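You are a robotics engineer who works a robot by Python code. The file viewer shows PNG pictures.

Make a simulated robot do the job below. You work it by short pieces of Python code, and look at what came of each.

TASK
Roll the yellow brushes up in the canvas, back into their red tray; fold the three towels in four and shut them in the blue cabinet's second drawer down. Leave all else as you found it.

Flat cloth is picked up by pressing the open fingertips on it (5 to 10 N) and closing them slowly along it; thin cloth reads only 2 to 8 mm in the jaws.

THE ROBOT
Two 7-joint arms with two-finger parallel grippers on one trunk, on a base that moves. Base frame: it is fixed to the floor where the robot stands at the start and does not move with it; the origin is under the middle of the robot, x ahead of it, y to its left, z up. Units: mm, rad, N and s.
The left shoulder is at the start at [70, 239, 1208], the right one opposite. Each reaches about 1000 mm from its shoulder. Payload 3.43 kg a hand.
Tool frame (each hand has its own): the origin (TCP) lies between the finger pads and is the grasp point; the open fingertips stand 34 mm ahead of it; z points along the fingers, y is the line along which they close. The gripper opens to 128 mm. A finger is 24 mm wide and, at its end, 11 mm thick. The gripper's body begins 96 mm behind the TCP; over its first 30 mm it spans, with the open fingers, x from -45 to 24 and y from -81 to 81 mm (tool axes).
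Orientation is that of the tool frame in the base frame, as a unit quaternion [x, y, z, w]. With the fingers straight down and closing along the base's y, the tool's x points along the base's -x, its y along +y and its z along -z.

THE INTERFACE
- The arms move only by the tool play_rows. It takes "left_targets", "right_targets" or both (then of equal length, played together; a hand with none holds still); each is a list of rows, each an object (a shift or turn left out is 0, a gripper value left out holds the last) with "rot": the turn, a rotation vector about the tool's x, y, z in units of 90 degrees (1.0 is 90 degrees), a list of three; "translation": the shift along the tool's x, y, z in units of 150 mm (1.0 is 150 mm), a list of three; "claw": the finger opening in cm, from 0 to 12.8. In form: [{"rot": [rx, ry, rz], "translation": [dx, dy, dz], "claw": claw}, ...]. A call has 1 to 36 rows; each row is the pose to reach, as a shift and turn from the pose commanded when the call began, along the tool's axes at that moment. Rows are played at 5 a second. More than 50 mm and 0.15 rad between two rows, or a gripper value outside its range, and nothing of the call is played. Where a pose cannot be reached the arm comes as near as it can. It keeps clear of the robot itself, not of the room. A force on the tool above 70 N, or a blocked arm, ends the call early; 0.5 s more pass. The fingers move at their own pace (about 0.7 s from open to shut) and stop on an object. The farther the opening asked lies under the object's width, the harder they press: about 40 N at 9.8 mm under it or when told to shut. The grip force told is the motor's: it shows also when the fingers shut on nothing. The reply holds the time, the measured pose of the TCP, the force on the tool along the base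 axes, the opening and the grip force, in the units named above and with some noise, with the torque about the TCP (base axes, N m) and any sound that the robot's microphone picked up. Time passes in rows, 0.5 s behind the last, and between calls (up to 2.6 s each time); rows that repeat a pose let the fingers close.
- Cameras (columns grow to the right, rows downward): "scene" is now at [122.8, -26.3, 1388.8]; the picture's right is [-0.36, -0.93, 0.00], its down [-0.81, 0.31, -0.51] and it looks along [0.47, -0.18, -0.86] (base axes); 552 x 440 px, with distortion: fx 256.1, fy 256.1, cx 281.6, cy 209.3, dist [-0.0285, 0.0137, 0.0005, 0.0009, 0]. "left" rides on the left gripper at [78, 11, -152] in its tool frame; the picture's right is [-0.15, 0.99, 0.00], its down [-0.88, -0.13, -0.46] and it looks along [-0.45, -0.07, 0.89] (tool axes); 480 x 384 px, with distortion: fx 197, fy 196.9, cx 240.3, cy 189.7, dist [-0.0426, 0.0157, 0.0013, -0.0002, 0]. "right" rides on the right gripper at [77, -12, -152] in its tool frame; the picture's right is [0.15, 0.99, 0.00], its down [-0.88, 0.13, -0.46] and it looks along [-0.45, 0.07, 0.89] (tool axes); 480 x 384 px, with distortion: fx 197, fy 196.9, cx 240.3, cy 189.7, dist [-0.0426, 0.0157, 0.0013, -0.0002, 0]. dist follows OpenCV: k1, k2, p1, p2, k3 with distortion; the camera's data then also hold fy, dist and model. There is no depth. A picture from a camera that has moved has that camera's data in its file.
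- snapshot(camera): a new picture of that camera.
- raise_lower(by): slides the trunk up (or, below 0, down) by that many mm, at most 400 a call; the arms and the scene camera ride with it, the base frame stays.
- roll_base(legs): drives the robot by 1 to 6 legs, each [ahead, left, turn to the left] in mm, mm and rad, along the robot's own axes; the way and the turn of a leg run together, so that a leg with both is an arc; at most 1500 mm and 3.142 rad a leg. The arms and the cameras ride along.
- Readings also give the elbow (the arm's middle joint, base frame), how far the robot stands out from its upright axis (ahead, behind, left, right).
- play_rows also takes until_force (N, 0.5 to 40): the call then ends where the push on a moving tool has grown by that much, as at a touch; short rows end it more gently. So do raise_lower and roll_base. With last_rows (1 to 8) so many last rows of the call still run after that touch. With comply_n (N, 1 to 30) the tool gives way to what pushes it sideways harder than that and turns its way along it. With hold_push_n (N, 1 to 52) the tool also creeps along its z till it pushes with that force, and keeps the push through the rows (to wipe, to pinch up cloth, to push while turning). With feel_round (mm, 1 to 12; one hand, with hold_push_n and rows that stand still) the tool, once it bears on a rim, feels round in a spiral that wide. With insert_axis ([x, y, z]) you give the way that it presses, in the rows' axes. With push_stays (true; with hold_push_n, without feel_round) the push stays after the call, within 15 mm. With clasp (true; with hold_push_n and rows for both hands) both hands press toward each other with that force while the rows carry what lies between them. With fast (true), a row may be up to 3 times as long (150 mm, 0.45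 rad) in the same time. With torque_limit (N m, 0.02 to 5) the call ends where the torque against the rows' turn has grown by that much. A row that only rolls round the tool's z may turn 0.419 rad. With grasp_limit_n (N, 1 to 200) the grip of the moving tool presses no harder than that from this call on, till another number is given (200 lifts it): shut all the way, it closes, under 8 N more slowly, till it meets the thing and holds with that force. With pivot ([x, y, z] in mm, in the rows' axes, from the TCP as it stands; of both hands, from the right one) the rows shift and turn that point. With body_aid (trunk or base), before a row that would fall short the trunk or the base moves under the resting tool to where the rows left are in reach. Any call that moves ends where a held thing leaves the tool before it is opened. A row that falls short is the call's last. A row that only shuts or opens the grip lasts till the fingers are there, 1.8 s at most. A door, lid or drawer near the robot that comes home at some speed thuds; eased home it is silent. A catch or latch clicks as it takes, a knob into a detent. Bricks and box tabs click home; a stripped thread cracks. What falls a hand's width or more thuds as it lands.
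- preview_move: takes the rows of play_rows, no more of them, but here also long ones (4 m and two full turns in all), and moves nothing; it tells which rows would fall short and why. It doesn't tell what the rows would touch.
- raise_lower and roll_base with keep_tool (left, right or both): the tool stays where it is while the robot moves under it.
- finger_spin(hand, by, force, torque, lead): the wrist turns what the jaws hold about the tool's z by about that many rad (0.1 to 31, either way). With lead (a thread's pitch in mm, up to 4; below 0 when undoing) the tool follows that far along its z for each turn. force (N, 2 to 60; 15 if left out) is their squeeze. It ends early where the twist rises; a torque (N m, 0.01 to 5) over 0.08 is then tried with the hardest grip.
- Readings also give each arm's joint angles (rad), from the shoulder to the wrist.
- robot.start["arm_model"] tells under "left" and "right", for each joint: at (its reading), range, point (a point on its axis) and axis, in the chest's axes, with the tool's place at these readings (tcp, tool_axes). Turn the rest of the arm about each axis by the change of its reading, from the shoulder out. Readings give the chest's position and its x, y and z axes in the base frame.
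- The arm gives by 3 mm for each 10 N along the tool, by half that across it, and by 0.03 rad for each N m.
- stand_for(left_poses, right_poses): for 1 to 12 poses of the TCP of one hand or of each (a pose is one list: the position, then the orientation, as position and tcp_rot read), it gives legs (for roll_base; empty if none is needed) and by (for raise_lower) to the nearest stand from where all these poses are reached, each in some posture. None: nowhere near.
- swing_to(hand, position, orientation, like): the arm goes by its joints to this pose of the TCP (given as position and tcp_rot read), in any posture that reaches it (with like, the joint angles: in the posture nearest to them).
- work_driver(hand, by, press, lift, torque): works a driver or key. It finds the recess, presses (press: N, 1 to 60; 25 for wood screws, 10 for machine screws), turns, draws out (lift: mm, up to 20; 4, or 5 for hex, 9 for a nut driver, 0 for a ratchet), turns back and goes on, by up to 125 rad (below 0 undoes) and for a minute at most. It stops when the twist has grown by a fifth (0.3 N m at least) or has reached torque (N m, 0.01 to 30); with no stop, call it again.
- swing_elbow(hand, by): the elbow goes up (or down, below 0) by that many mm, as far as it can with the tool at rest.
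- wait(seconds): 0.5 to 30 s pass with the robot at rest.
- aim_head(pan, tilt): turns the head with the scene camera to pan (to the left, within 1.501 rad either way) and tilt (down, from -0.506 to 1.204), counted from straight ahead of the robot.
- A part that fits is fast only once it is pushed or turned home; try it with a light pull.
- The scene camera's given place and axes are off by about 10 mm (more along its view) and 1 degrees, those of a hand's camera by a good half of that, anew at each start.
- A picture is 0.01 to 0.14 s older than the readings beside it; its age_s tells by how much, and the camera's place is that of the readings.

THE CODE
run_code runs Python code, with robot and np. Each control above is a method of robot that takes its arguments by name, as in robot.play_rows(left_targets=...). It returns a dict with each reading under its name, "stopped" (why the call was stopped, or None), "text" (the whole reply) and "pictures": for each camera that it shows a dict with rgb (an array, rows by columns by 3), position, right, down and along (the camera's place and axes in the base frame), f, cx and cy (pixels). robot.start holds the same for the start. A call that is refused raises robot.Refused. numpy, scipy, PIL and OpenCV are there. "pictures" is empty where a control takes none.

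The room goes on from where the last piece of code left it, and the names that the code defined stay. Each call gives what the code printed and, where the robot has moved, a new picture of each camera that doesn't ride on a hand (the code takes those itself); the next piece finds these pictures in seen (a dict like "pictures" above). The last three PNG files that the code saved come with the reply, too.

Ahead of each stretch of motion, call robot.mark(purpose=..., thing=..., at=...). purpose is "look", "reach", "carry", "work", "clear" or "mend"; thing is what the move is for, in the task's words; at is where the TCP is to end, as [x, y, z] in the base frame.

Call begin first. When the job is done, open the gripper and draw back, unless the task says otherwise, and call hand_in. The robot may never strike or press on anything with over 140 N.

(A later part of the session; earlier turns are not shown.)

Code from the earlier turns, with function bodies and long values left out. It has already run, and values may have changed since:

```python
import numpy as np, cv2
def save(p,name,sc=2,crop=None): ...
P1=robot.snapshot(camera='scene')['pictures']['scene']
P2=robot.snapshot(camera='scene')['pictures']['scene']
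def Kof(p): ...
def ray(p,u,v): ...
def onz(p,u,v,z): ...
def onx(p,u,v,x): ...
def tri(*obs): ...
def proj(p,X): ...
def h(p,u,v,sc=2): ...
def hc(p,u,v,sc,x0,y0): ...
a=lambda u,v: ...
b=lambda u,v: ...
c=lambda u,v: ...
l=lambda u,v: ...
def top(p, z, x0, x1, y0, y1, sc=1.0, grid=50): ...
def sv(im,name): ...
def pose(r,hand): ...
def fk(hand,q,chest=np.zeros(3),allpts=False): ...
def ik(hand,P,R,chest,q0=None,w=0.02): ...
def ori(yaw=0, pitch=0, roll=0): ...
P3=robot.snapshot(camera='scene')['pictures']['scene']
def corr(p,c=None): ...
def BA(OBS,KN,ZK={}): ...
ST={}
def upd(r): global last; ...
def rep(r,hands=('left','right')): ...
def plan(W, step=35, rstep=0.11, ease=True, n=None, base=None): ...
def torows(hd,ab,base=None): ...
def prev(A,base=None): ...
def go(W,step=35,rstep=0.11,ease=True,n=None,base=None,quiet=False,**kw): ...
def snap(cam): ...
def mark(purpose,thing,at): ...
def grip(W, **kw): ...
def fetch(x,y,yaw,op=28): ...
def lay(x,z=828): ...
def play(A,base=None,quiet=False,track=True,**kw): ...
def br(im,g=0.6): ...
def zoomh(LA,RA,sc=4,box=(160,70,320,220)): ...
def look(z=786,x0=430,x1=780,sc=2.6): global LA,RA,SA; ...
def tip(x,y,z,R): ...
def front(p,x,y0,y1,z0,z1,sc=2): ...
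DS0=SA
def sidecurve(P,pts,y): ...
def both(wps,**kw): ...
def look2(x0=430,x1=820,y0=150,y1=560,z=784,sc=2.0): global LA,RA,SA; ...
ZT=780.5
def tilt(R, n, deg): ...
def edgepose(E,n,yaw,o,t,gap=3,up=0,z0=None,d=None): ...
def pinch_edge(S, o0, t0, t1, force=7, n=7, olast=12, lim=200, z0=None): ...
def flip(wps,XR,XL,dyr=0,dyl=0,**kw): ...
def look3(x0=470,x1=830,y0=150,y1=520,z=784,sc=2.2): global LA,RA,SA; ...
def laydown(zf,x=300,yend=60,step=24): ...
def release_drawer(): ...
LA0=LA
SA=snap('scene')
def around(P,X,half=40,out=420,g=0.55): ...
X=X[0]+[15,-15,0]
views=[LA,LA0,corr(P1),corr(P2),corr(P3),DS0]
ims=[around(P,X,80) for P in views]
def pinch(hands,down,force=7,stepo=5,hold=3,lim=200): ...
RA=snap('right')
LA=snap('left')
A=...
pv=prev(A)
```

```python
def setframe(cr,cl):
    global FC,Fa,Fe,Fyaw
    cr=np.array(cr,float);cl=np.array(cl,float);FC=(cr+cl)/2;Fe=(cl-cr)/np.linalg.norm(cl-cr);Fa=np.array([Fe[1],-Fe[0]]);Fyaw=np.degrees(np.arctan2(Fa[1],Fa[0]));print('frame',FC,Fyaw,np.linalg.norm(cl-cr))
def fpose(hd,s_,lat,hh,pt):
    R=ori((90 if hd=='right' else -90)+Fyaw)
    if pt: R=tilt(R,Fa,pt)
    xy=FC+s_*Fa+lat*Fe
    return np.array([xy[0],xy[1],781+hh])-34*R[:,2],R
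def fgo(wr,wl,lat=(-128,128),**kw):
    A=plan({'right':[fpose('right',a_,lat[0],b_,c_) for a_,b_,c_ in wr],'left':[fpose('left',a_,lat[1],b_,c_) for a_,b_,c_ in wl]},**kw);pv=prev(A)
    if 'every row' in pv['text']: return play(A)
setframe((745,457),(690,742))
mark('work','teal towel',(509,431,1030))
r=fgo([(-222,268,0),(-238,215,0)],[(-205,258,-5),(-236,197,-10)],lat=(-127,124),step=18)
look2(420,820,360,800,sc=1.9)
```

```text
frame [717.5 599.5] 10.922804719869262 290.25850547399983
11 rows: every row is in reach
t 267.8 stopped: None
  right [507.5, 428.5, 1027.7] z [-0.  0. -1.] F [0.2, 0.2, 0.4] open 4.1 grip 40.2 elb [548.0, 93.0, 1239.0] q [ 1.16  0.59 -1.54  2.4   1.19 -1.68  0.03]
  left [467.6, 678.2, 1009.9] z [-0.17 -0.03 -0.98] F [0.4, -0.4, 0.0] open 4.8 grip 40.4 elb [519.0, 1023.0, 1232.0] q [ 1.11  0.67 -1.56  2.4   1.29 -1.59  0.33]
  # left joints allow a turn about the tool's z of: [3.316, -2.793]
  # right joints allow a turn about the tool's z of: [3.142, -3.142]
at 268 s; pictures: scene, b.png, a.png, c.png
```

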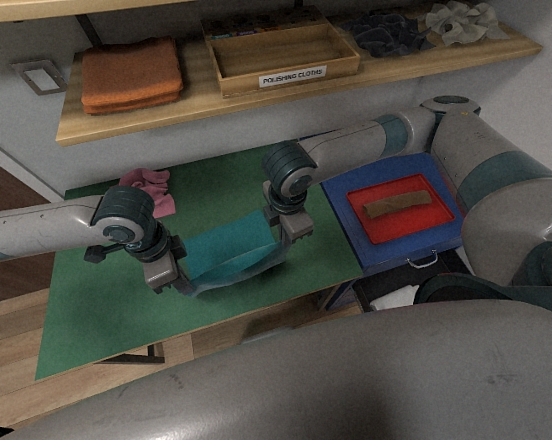

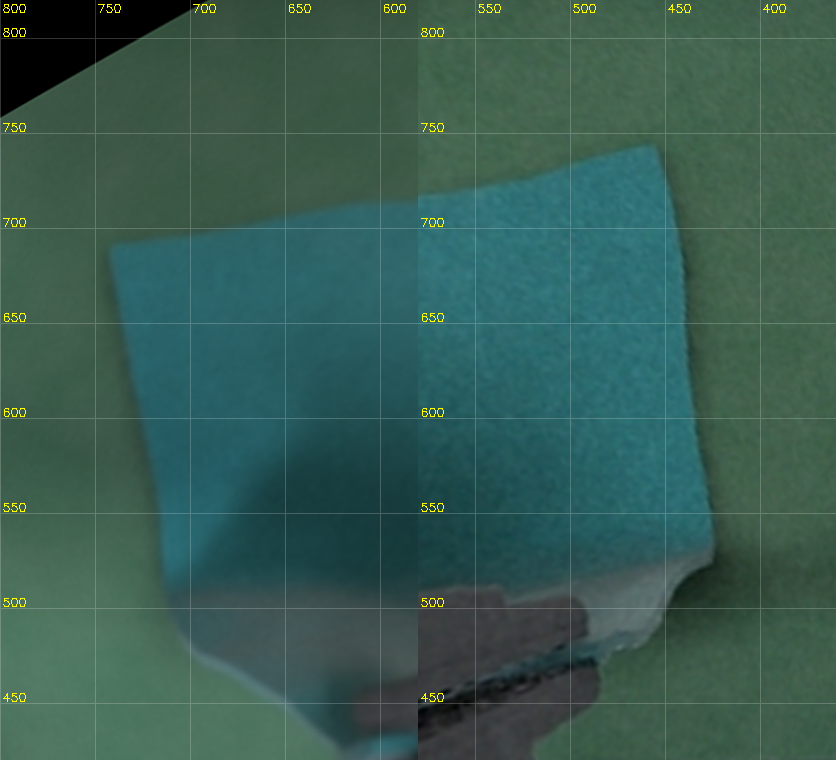

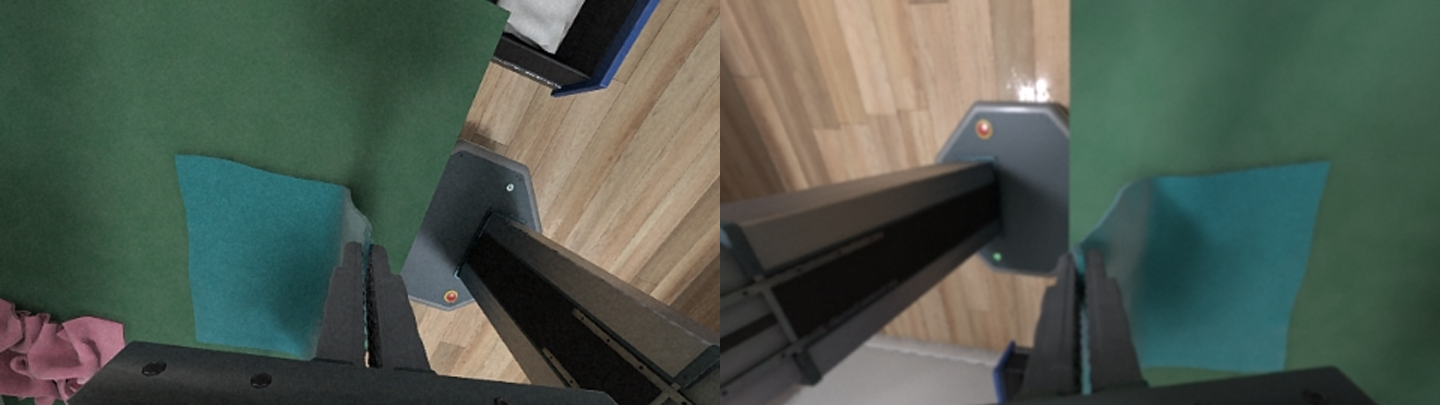

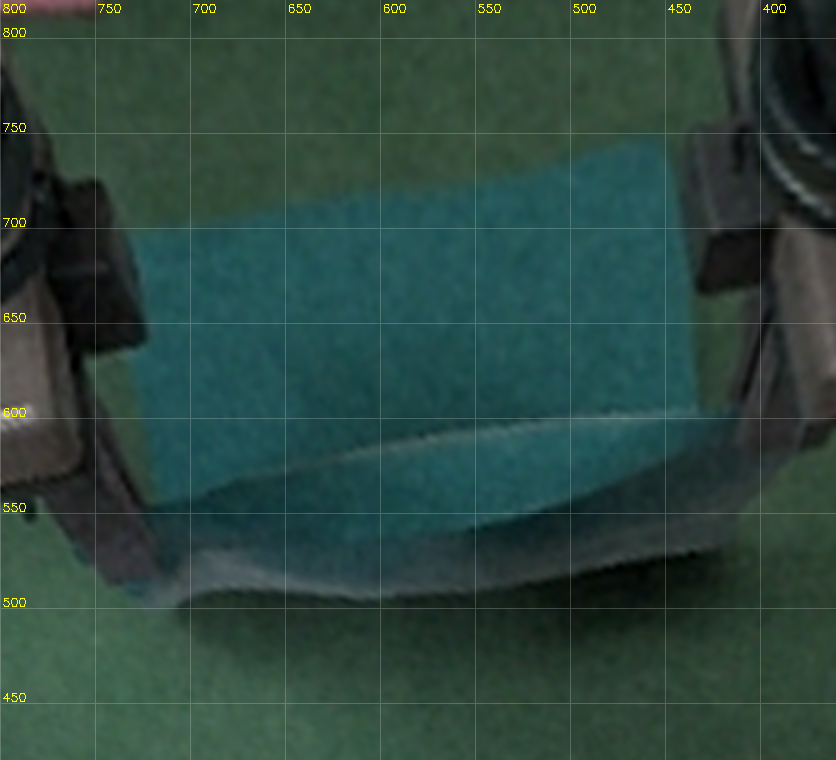

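```python
mark('work','teal towel',(700,465,830))
r=fgo([(-205,203,2),(-148,170,7),(-96,120,8),(-60,62,4),(-48,24,0)],[(-208,180,-4),(-160,148,5),(-118,104,8),(-92,56,4),(-82,24,0)],lat=(-129,126),step=22)
look2(420,820,360,800,sc=1.9)
```

```text
16 rows: every row is in reach
t 271.8 stopped: None
  right [694.4, 464.1, 838.1] z [ 0.  0. -1.] F [-0.5, 0.9, 0.8] open 4.1 grip 40.1 elb [553.0, 169.0, 1177.0] q [ 1.03  0.4  -1.62  1.54  1.06 -1.31 -0.53]
  left [612.1, 708.5, 837.6] z [-0.  0. -1.] F [0.3, -0.7, 0.5] open 4.8 grip 39.9 elb [503.0, 1010.0, 1186.0] q [ 0.99  0.63 -1.68  1.85  0.98 -1.29 -0.06]
  # left joints allow a turn about the tool's z of: [3.316, -4.363]
  # right joints allow a turn about the tool's z of: [4.363, -2.618]
at 272 s; pictures: scene, b.png, a.png, c.png
```

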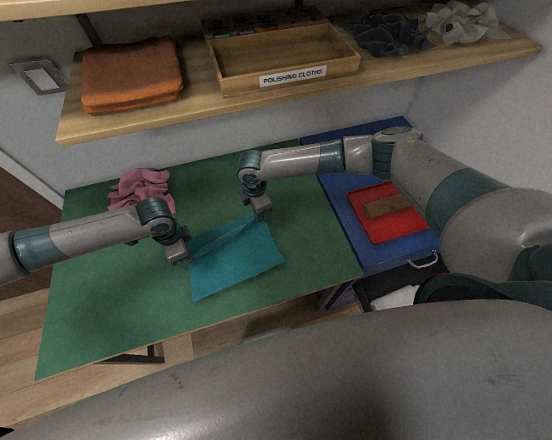

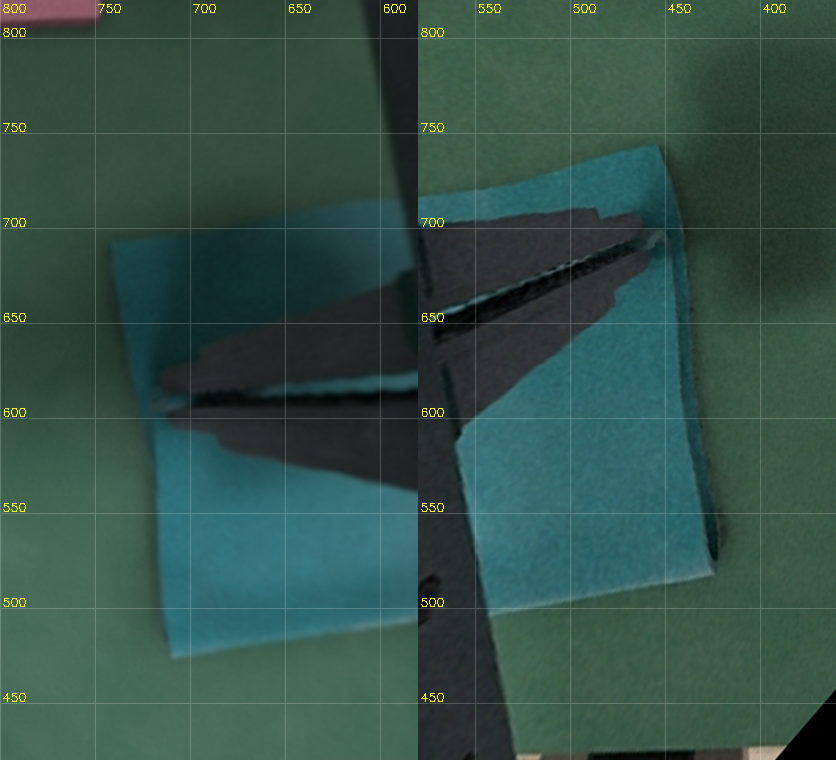

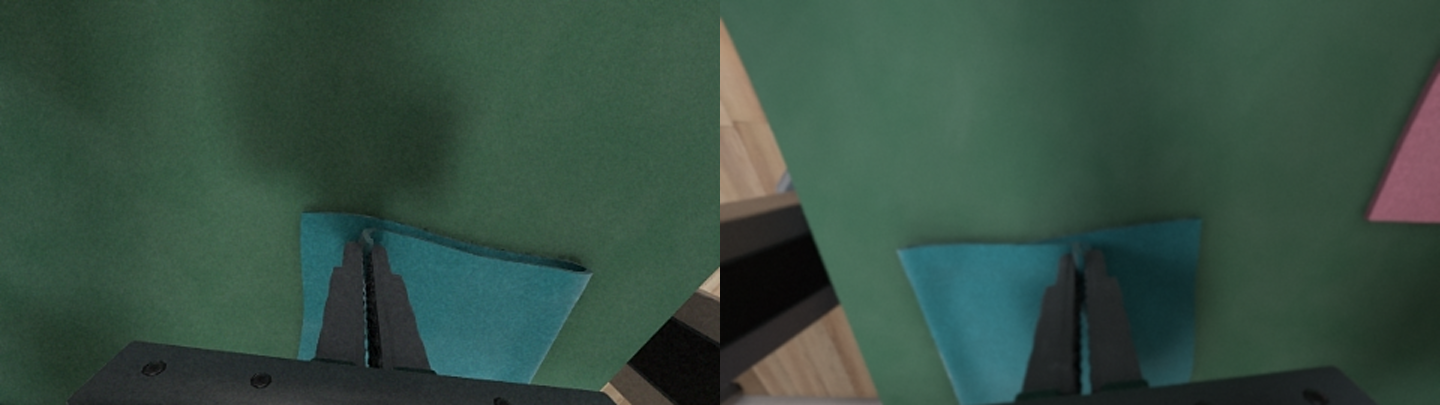

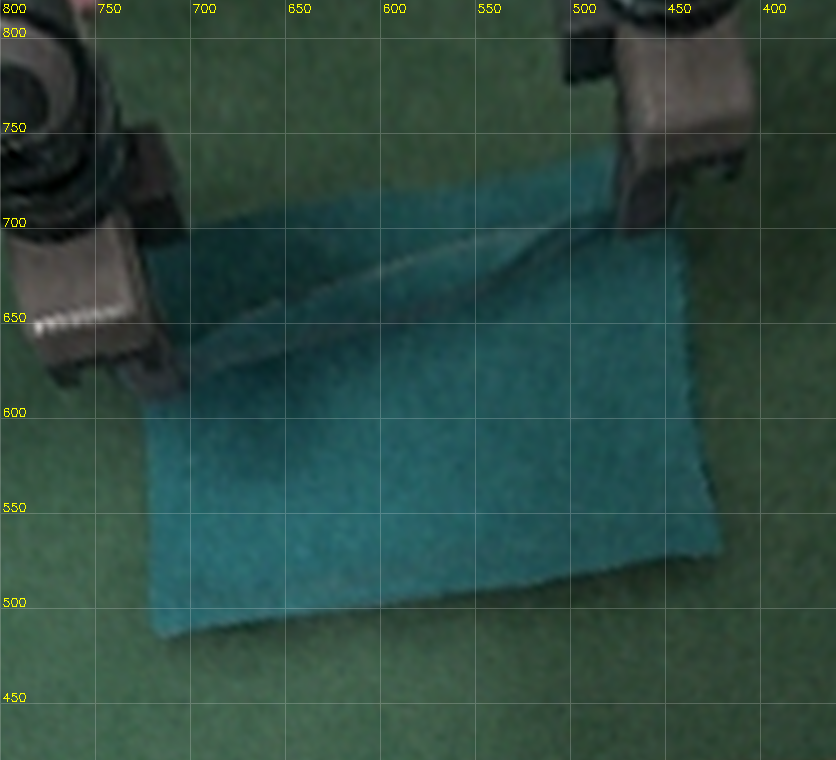

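```python
sv(br(zoomh(LA,RA,sc=5,box=(180,120,310,260)),0.7),'a.png')
sv(around(SA,(640,620,800),150,900,0.55),'b.png')
```

```text
at 272 s; pictures: a.png, b.png
```

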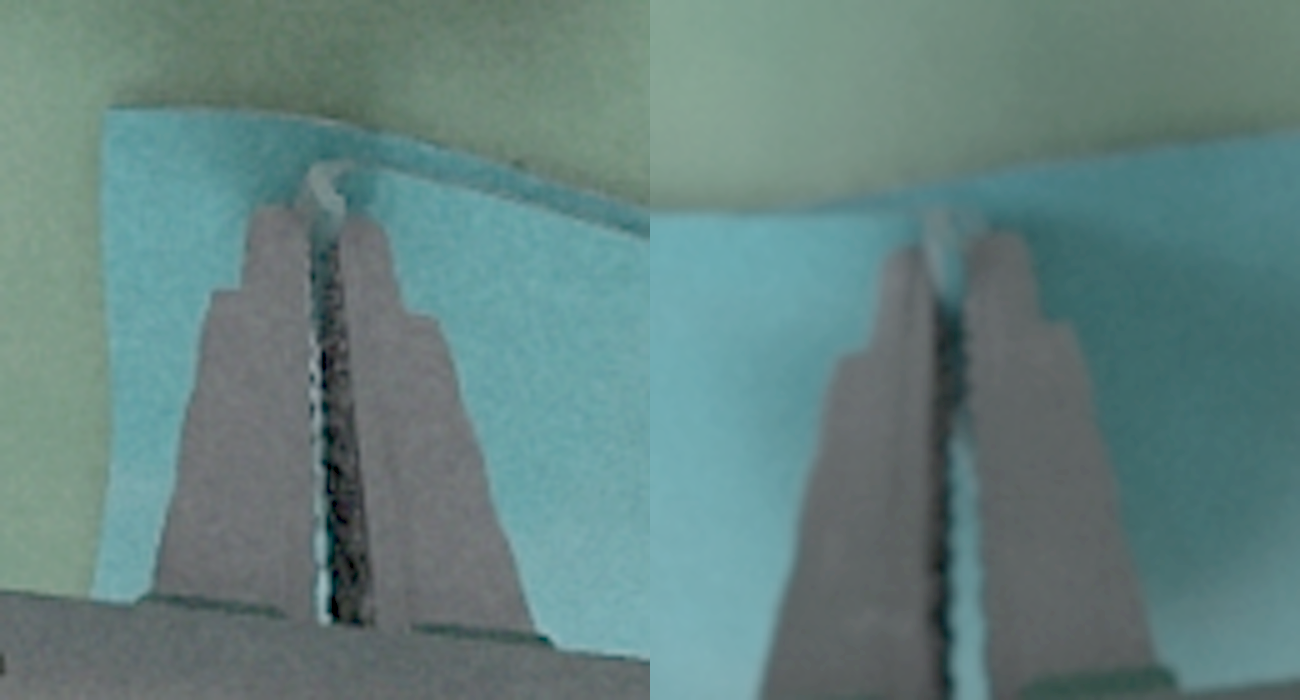

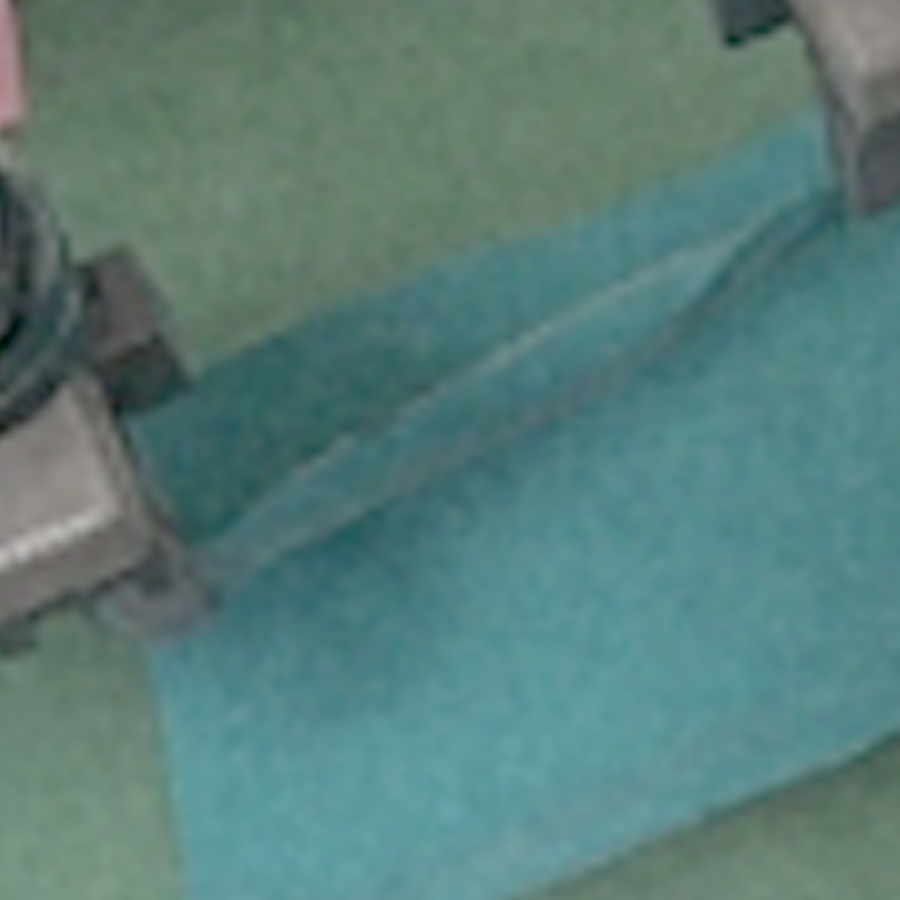

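```python
r=fgo([(-46,13,0)],[(-79,13,0)],lat=(-129,127),step=10)
mark('clear','teal towel',ST['right']['p']+[0,0,40])
grip({'right':(42,(0,0,2)),'left':(50,(3,0,2))},quiet=True)
A=plan({'right':[fpose('right',-43,-129,58,0)+(48,)],'left':[fpose('left',-70,127,62,0)+(52,)]},step=14);r=play(A)
look2(420,820,360,800,sc=1.9)
```

```text
3 rows: every row is in reach
t 272.8 stopped: None
  right [696.7, 463.5, 829.0] z [ 0.01  0.   -1.  ] F [0.0, 0.0, 5.3] open 4.1 grip 40.1 elb [552.0, 173.0, 1172.0] q [ 1.02  0.39 -1.62  1.51  1.05 -1.29 -0.55]
  left [615.2, 709.2, 827.4] z [-0.  0. -1.] F [0.5, -0.9, 1.0] open 4.8 grip 40.0 elb [502.0, 1007.0, 1181.0] q [ 0.98  0.62 -1.68  1.81  0.98 -1.28 -0.08]
  # left joints allow a turn about the tool's z of: [3.316, -4.363]
  # right joints allow a turn about the tool's z of: [4.363, -2.618]
t 275.4 stopped: None
  right [699.2, 464.7, 872.0] z [ 0.  0. -1.] F [-0.1, -0.1, -0.2] open 48.3 grip 0.0 elb [560.0, 164.0, 1192.0] q [ 1.07  0.41 -1.59  1.59  1.09 -1.37 -0.52]
  left [624.4, 711.2, 875.9] z [-0.01 -0.   -1.  ] F [1.0, 0.0, -0.3] open 52.7 grip 0.1 elb [510.0, 1017.0, 1205.0] q [ 1.04  0.65 -1.64  1.89  1.04 -1.35 -0.07]
  # left joints allow a turn about the tool's z of: [3.316, -3.665]
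  # right joints allow a turn about the tool's z of: [4.363, -2.618]
at 275 s; pictures: scene, b.png, a.png, c.png
```

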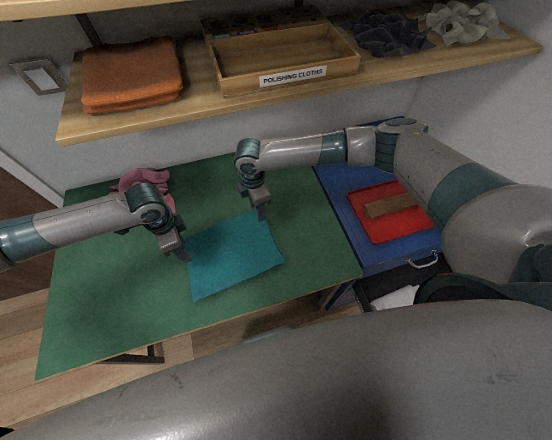

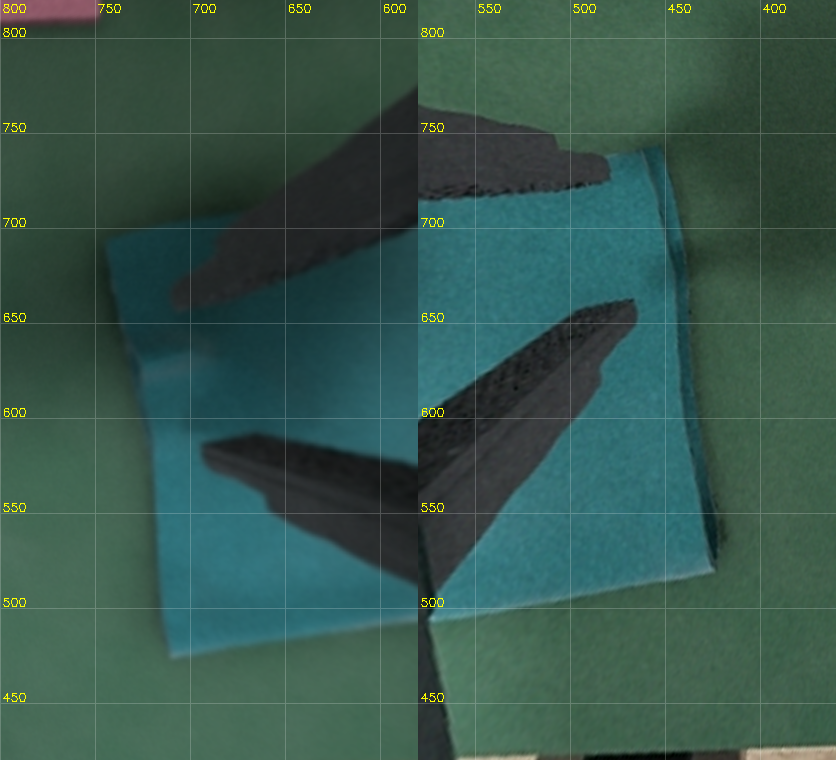

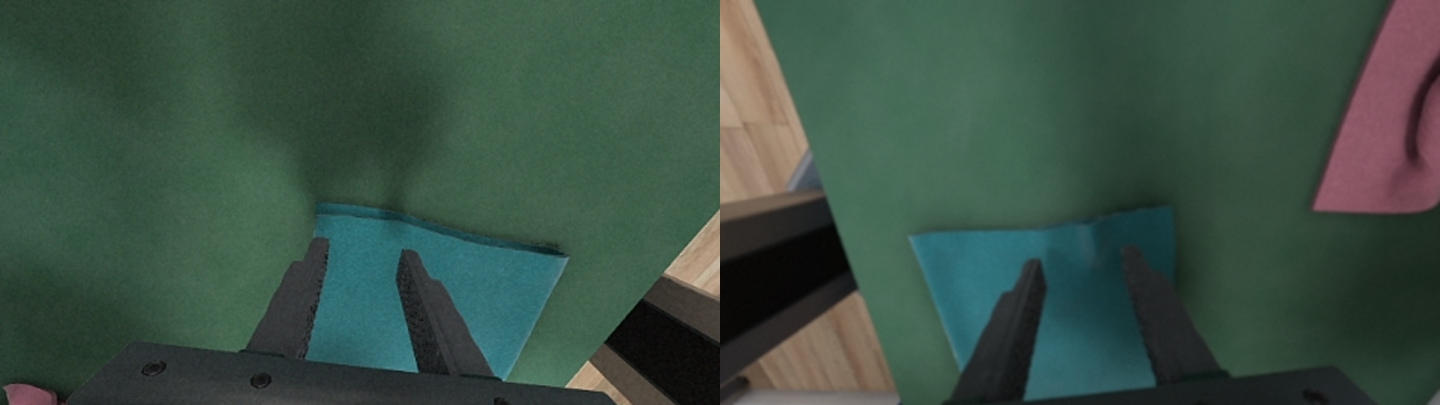

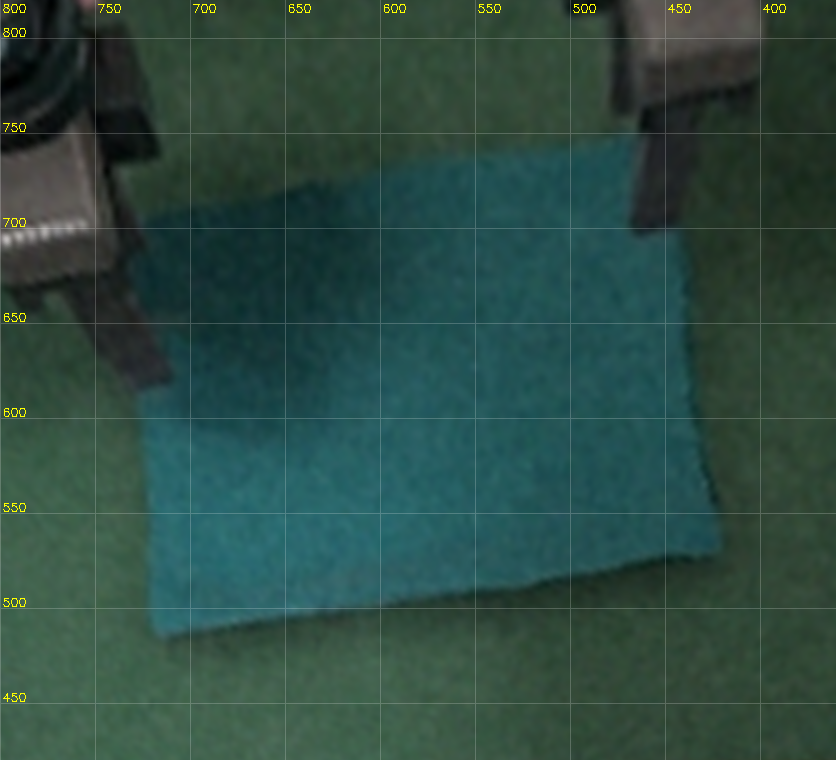

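```python
n2=np.array([0.148,-0.989]);yw=8.5
S2={'right':((503,714),n2,yw),'left':((673,740),n2,-180+yw)}
pr,Rr=edgepose(*S2['right'],46,7,up=12);pl,Rl=edgepose(*S2['left'],46,7,up=12)
mark('reach','teal towel',pr)
A=plan({'right':[((585,545,872),ori(52),46),(pr+[0,-10,26],Rr),(pr,Rr)],
        'left':[((665,725,876),ori(-128),46),(pl+[0,0,26],Rl),(pl,Rl)]},step=38,rstep=0.125)
pv=prev(A)
if 'every row' in pv['text']: r=play(A)
RA=snap('right');LA=snap('left');SA=snap('scene');sv(br(cv2.resize(RA['rgb'],None,fx=2,fy=2,interpolation=cv2.INTER_CUBIC),0.75),'a.png');sv(br(cv2.resize(LA['rgb'],None,fx=2,fy=2,interpolation=cv2.INTER_CUBIC),0.7),'b.png')
```

```text
17 rows: every row is in reach
t 279.9 stopped: None
  right [504.9, 698.8, 830.0] z [ 0.01 -0.12 -0.99] F [0.2, -0.5, 1.0] open 45.2 grip 0.2 elb [466.0, 388.0, 1060.0] q [ 0.67 -0.12 -1.48  1.5   0.63 -1.78  1.38]
  left [675.2, 725.1, 829.8] z [ 0.02 -0.12 -0.99] F [-0.1, 0.1, 0.5] open 46.9 grip 0.0 elb [528.0, 1011.0, 1233.0] q [ 1.15  0.63 -1.86  1.66  1.17 -0.98 -1.83]
  # left joints allow a turn about the tool's z of: [1.222, -5.585]
  # right joints allow a turn about the tool's z of: [1.047, -4.712]
at 280 s; pictures: scene, a.png, b.png
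```

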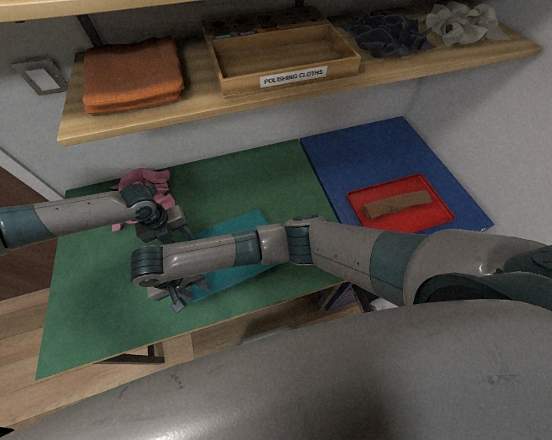

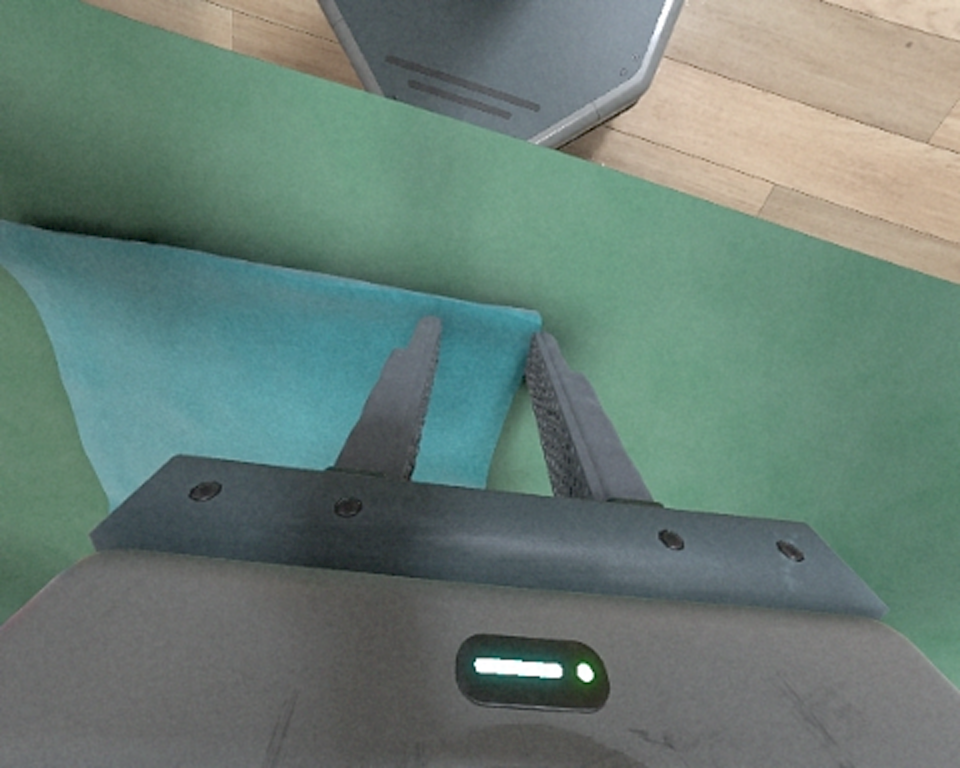

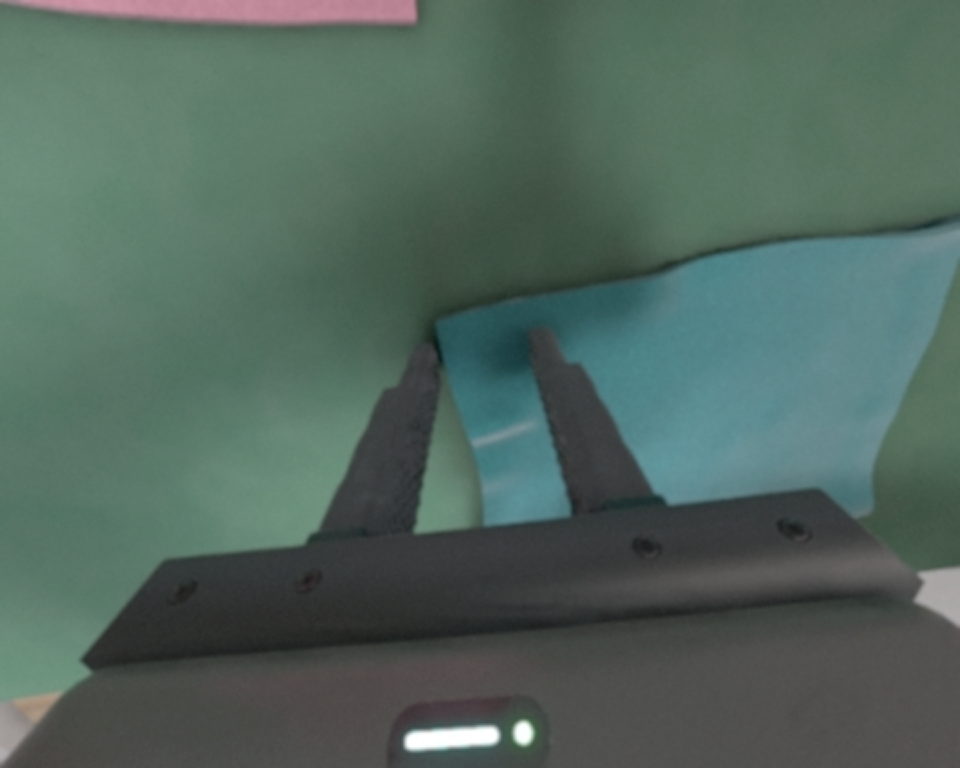

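```python
S2={'right':((502.5,717.5),n2,yw),'left':((673,741),n2,-180+yw)}
mark('work','teal towel',(505,700,818))
r=pinch_edge(S2,46,7,14)
def flip2(S,wps,**kw):
    # wps: (distance inward from the pinched edge, tip height, tilt); a pair gives right, left
    W={}
    for i,hd in enumerate(('right','left')):
        E,nn,yaw=S[hd];W[hd]=[]
        for d,hh,t in wps:
            d=d[i] if isinstance(d,tuple) else d
            R=tilt(ori(yaw),nn,t) if t else ori(yaw);xy=np.array(E)+d*np.array(nn);W[hd].append((np.array([xy[0],xy[1],ZT+hh])-34*R[:,2],R))
    A=plan(W,**kw);pv=prev(A)
    if 'every row' in pv['text']: return play(A)
if min(r['right_opening'],r['left_opening'])>7:
    mark('work','teal towel',(538,480,830))
    r=flip2(S2,[(33,36,12),(69,74,9),(116,86,6),(171,70,3),(208,44,0)],step=18)
look3(440,800,380,760,sc=1.9)
```

```text
t 283.3 stopped: None
  right [503.2, 704.3, 819.4] z [ 0.03 -0.24 -0.97] F [-0.1, -2.4, 8.5] open 8.8 grip 40.1 elb [460.0, 424.0, 1066.0] q [ 0.67 -0.21 -1.52  1.36  0.61 -1.84  1.37]
  left [675.4, 726.9, 817.3] z [ 0.04 -0.24 -0.97] F [-0.2, 1.6, 6.2] open 8.2 grip 40.3 elb [510.0, 1028.0, 1222.0] q [ 1.1   0.68 -1.83  1.63  1.22 -0.84 -1.94]
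  # left joints allow a turn about the tool's z of: [1.222, -5.585]
  # right joints allow a turn about the tool's z of: [0.349, -4.712]
17 rows: every row is in reach
t 288.0 stopped: None
  right [534.0, 510.1, 855.0] z [ 0.  0. -1.] F [-0.5, 0.3, 0.9] open 7.8 grip 35.2 elb [519.0, 173.0, 1126.0] q [ 0.88  0.39 -1.62  1.96  0.85 -1.53  1.46]
  left [702.9, 535.6, 855.2] z [-0.  0. -1.] F [0.9, 0.1, -0.1] open 7.5 grip 38.4 elb [594.0, 830.0, 1222.0] q [ 1.19  0.18 -1.82  1.41  1.23 -1.22 -1.67]
  # left joints allow a turn about the tool's z of: [1.396, -5.411]
  # right joints allow a turn about the tool's z of: [2.269, -5.061]
at 288 s; pictures: scene, b.png, a.png
```

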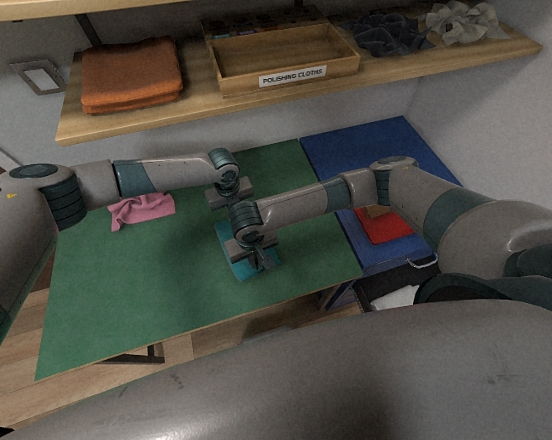

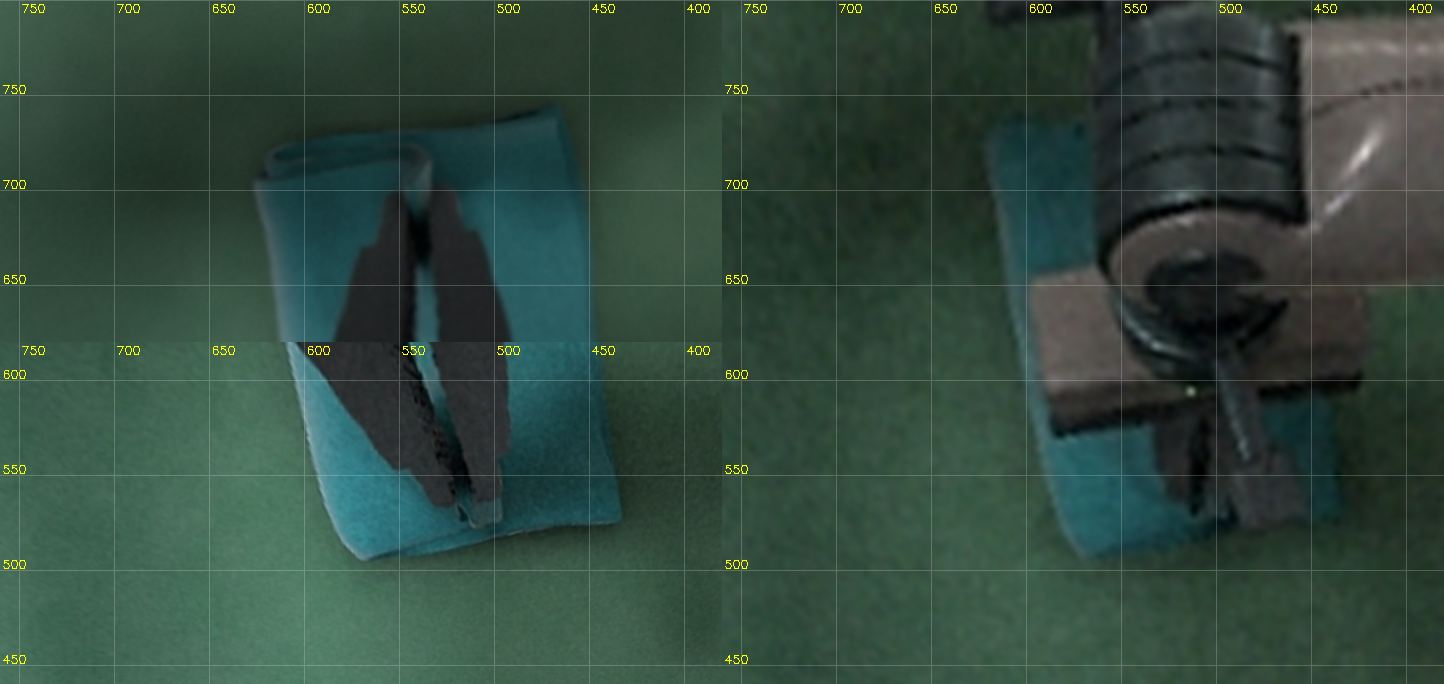

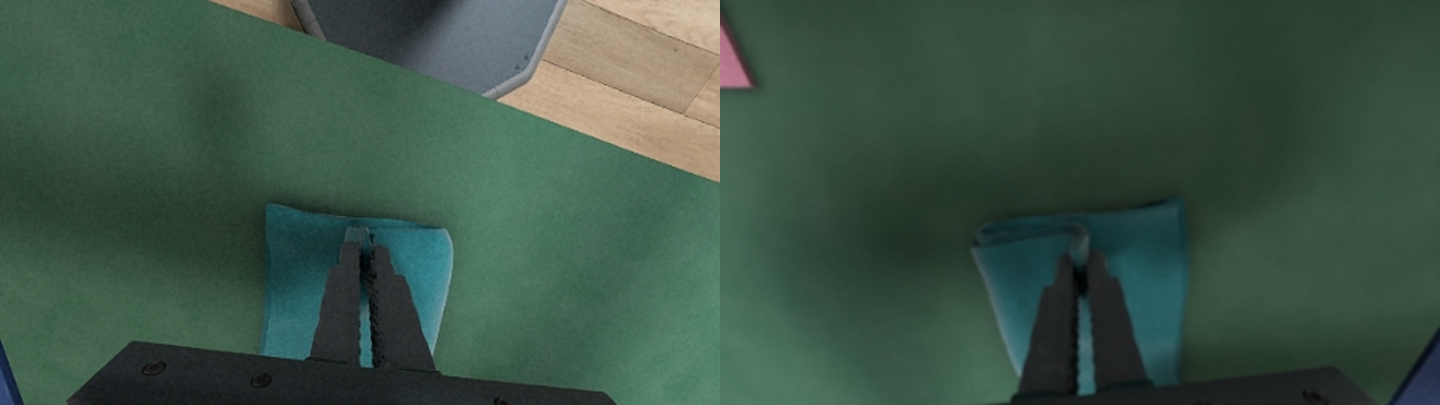

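```python
r=flip2(S2,[(232,32,0),((247,246),22,0)],step=12)
mark('clear','teal towel',ST['right']['p']+[0,0,45])
grip({'right':(48,(0,0,3)),'left':(48,(0,0,3))},quiet=True)
r=flip2(S2,[(251,68,0)],step=16)
look3(440,800,380,760,z=790,sc=1.9)
```

```text
6 rows: every row is in reach
t 289.7 stopped: None
  right [539.5, 474.5, 836.7] z [ 0.    0.02 -1.  ] F [-0.8, 4.4, 8.2] open 8.2 grip 36.3 elb [504.0, 138.0, 1128.0] q [ 0.86  0.47 -1.63  1.96  0.83 -1.46  1.4 ]
  left [708.8, 498.0, 834.2] z [-0.    0.01 -1.  ] F [-0.5, 0.9, 1.6] open 7.5 grip 38.8 elb [591.0, 784.0, 1209.0] q [ 1.16  0.07 -1.83  1.25  1.24 -1.19 -1.7 ]
  # left joints allow a turn about the tool's z of: [1.222, -5.411]
  # right joints allow a turn about the tool's z of: [2.793, -4.887]
5 rows: every row is in reach
t 292.4 stopped: None
  right [540.3, 468.3, 879.9] z [-0. -0. -1.] F [0.1, 0.5, -0.4] open 47.9 grip 0.1 elb [514.0, 133.0, 1144.0] q [ 0.91  0.48 -1.59  2.05  0.9  -1.55  1.43]
  left [709.7, 492.5, 880.8] z [ 0.  0. -1.] F [0.2, 0.1, -0.6] open 47.6 grip 0.0 elb [602.0, 794.0, 1234.0] q [ 1.22  0.1  -1.8   1.36  1.26 -1.25 -1.65]
  # left joints allow a turn about the tool's z of: [1.222, -5.236]
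  # right joints allow a turn about the tool's z of: [2.094, -5.061]
at 293 s; pictures: scene, b.png, a.png
```

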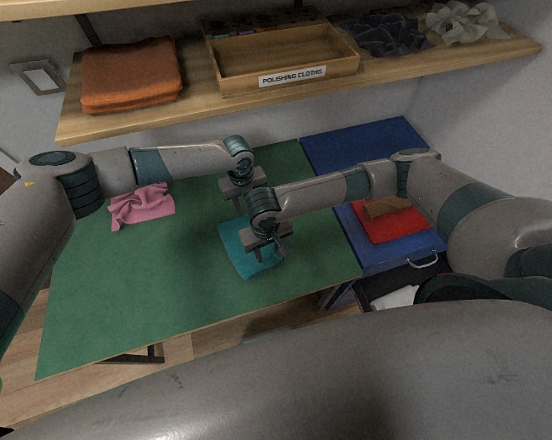

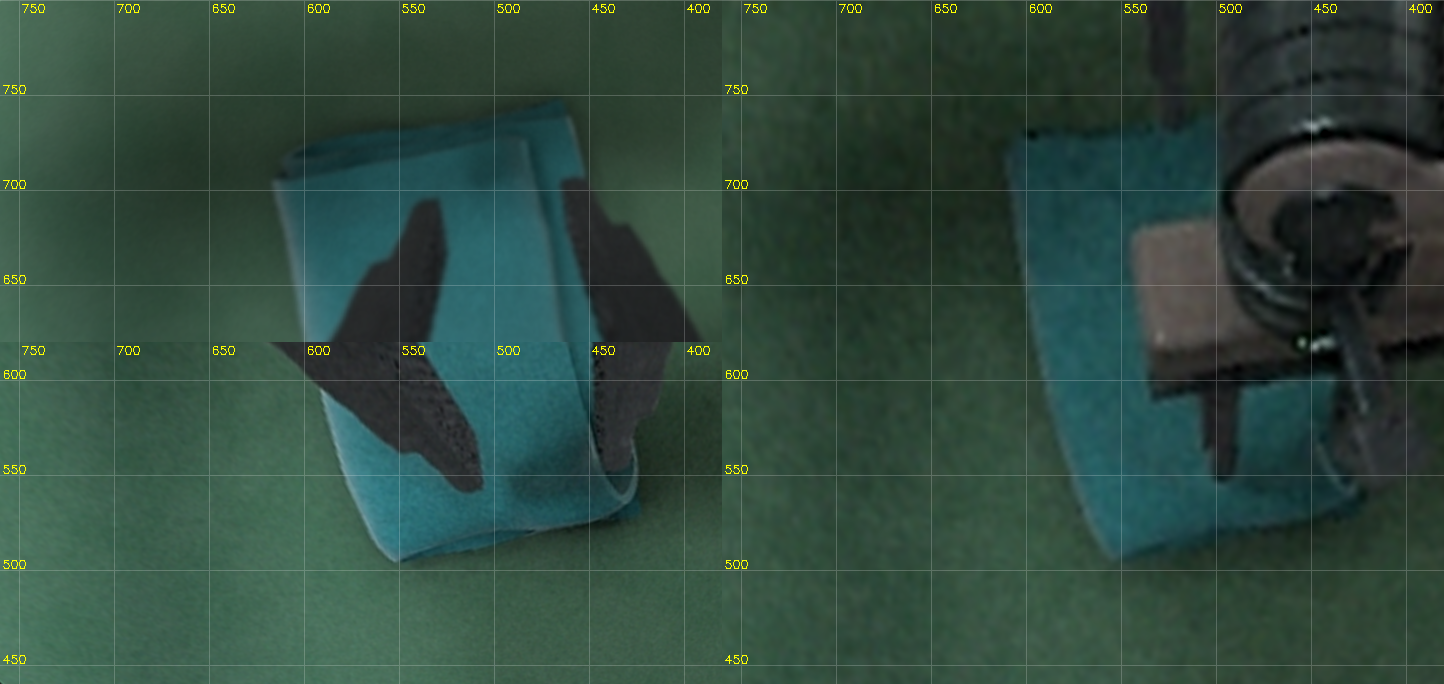

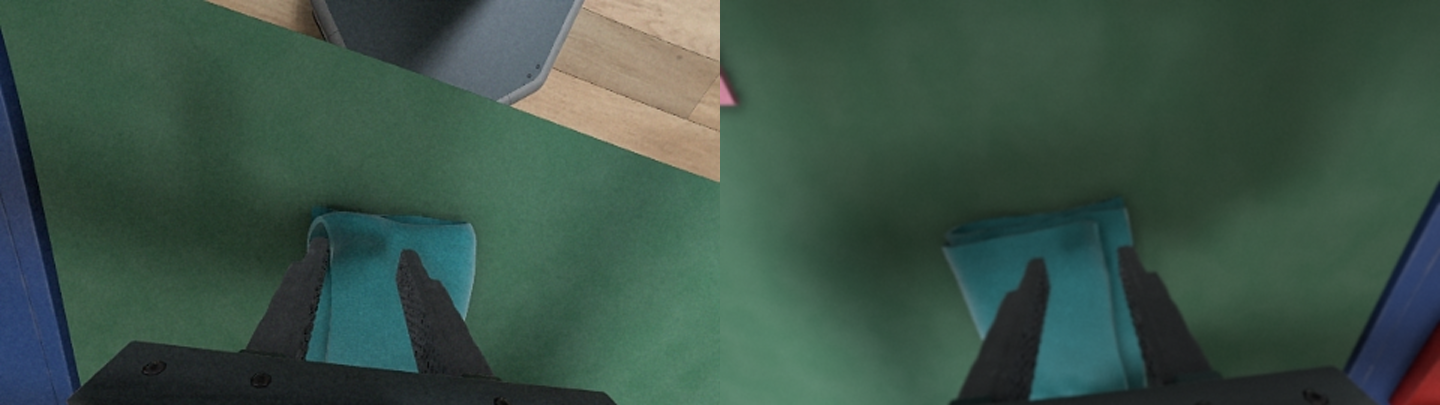

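```python
n3=np.array([0.981,0.195]);S3={'right':((515,495),n3,101.2)}
pr,Rr=edgepose(*S3['right'],62,10,up=15)
mark('reach','teal towel',pr)
A=plan({'right':[((535,482,880),ori(58),62),(pr+[0,0,30],Rr),(pr,Rr)],
        'left':[((690,630,885),ori(-135),50),((665,750,882),ori(-98)),((660,775,880),ori(-90))]},step=40,rstep=0.125)
pv=prev(A)
if 'every row' in pv['text']: r=play(A)
RA=snap('right');SA=snap('scene');sv(br(cv2.resize(RA['rgb'],None,fx=2,fy=2,interpolation=cv2.INTER_CUBIC),0.75),'a.png')
```

```text
18 rows: every row is in reach
t 297.3 stopped: None
  right [536.3, 499.5, 835.1] z [ 0.17  0.03 -0.98] F [-0.3, 0.0, 0.7] open 61.9 grip 0.0 elb [566.0, 184.0, 1190.0] q [ 1.11  0.35 -2.03  2.02  0.69 -1.29  0.17]
  left [660.5, 775.5, 878.2] z [-0.   -0.01 -1.  ] F [0.0, -0.1, 0.1] open 50.7 grip 0.0 elb [498.0, 1051.0, 1234.0] q [ 1.11  0.75 -1.67  1.81  1.12 -1.25 -0.43]
  # left joints allow a turn about the tool's z of: [2.618, -4.189]
  # right joints allow a turn about the tool's z of: [4.363, -3.665]
at 297 s; pictures: scene, a.png
```

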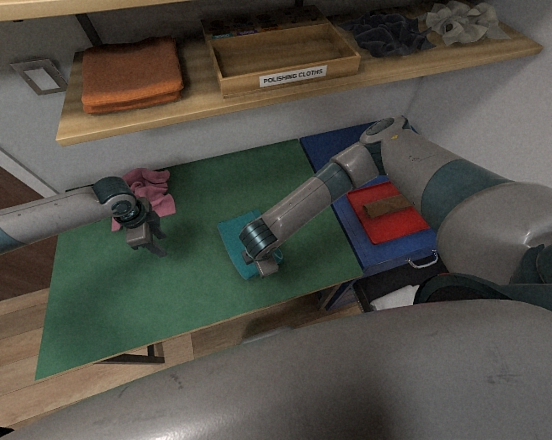

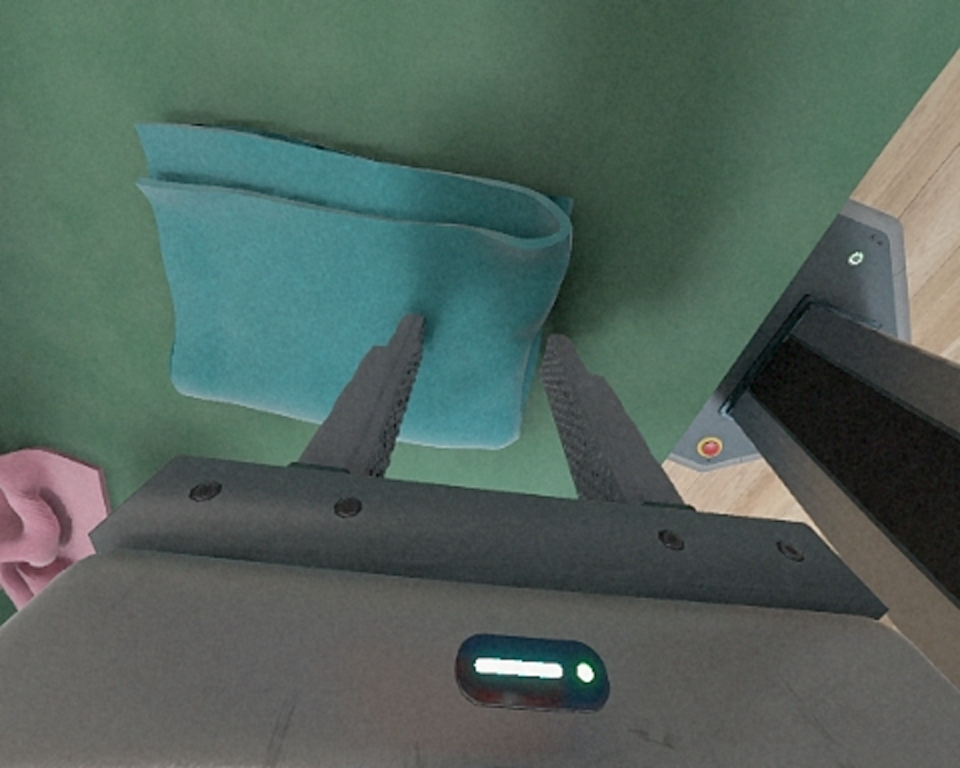

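```python
S3={'right':((513.5,494.7),n3,101.2)}
mark('work','teal towel',(532,498,822))
r=pinch_edge(S3,62,10,22,olast=24,force=8)
RA=snap('right');sv(br(cv2.resize(RA['rgb'],None,fx=2,fy=2,interpolation=cv2.INTER_CUBIC),0.75),'b.png')
if r['right_opening']>12:
    mark('carry','teal towel',(300,60,550))
    Ra=tilt(ori(101),n3,16);Rb=ori(85,5)
    r=go({'right':[(tip(549,501,840,Ra),Ra),(tip(578,480,995,Rb),Rb)]},step=26)
RA=snap('right');SA=snap('scene');sv(br(cv2.resize(RA['rgb'],None,fx=2,fy=2,interpolation=cv2.INTER_CUBIC),0.75),'a.png')
```

```text
t 300.5 stopped: None
  right [530.2, 499.0, 820.7] z [ 0.37  0.07 -0.92] F [-2.6, -1.8, 10.8] open 13.3 grip 39.2 elb [544.0, 181.0, 1155.0] q [ 1.01  0.36 -2.08  2.06  0.35 -1.4   0.3 ]
  # right joints allow a turn about the tool's z of: [4.363, -3.84]
t 303.3 stopped: None
  right [576.7, 479.1, 1025.7] z [ 0.08  0.   -1.  ] F [-0.1, 0.3, -0.8] open 12.2 grip 34.3 elb [593.0, 144.0, 1298.0] q [ 1.35  0.46 -1.72  2.21  1.18 -1.51  0.3 ]
  # right joints allow a turn about the tool's z of: [2.967, -3.491]
at 304 s; pictures: scene, b.png, a.png
```

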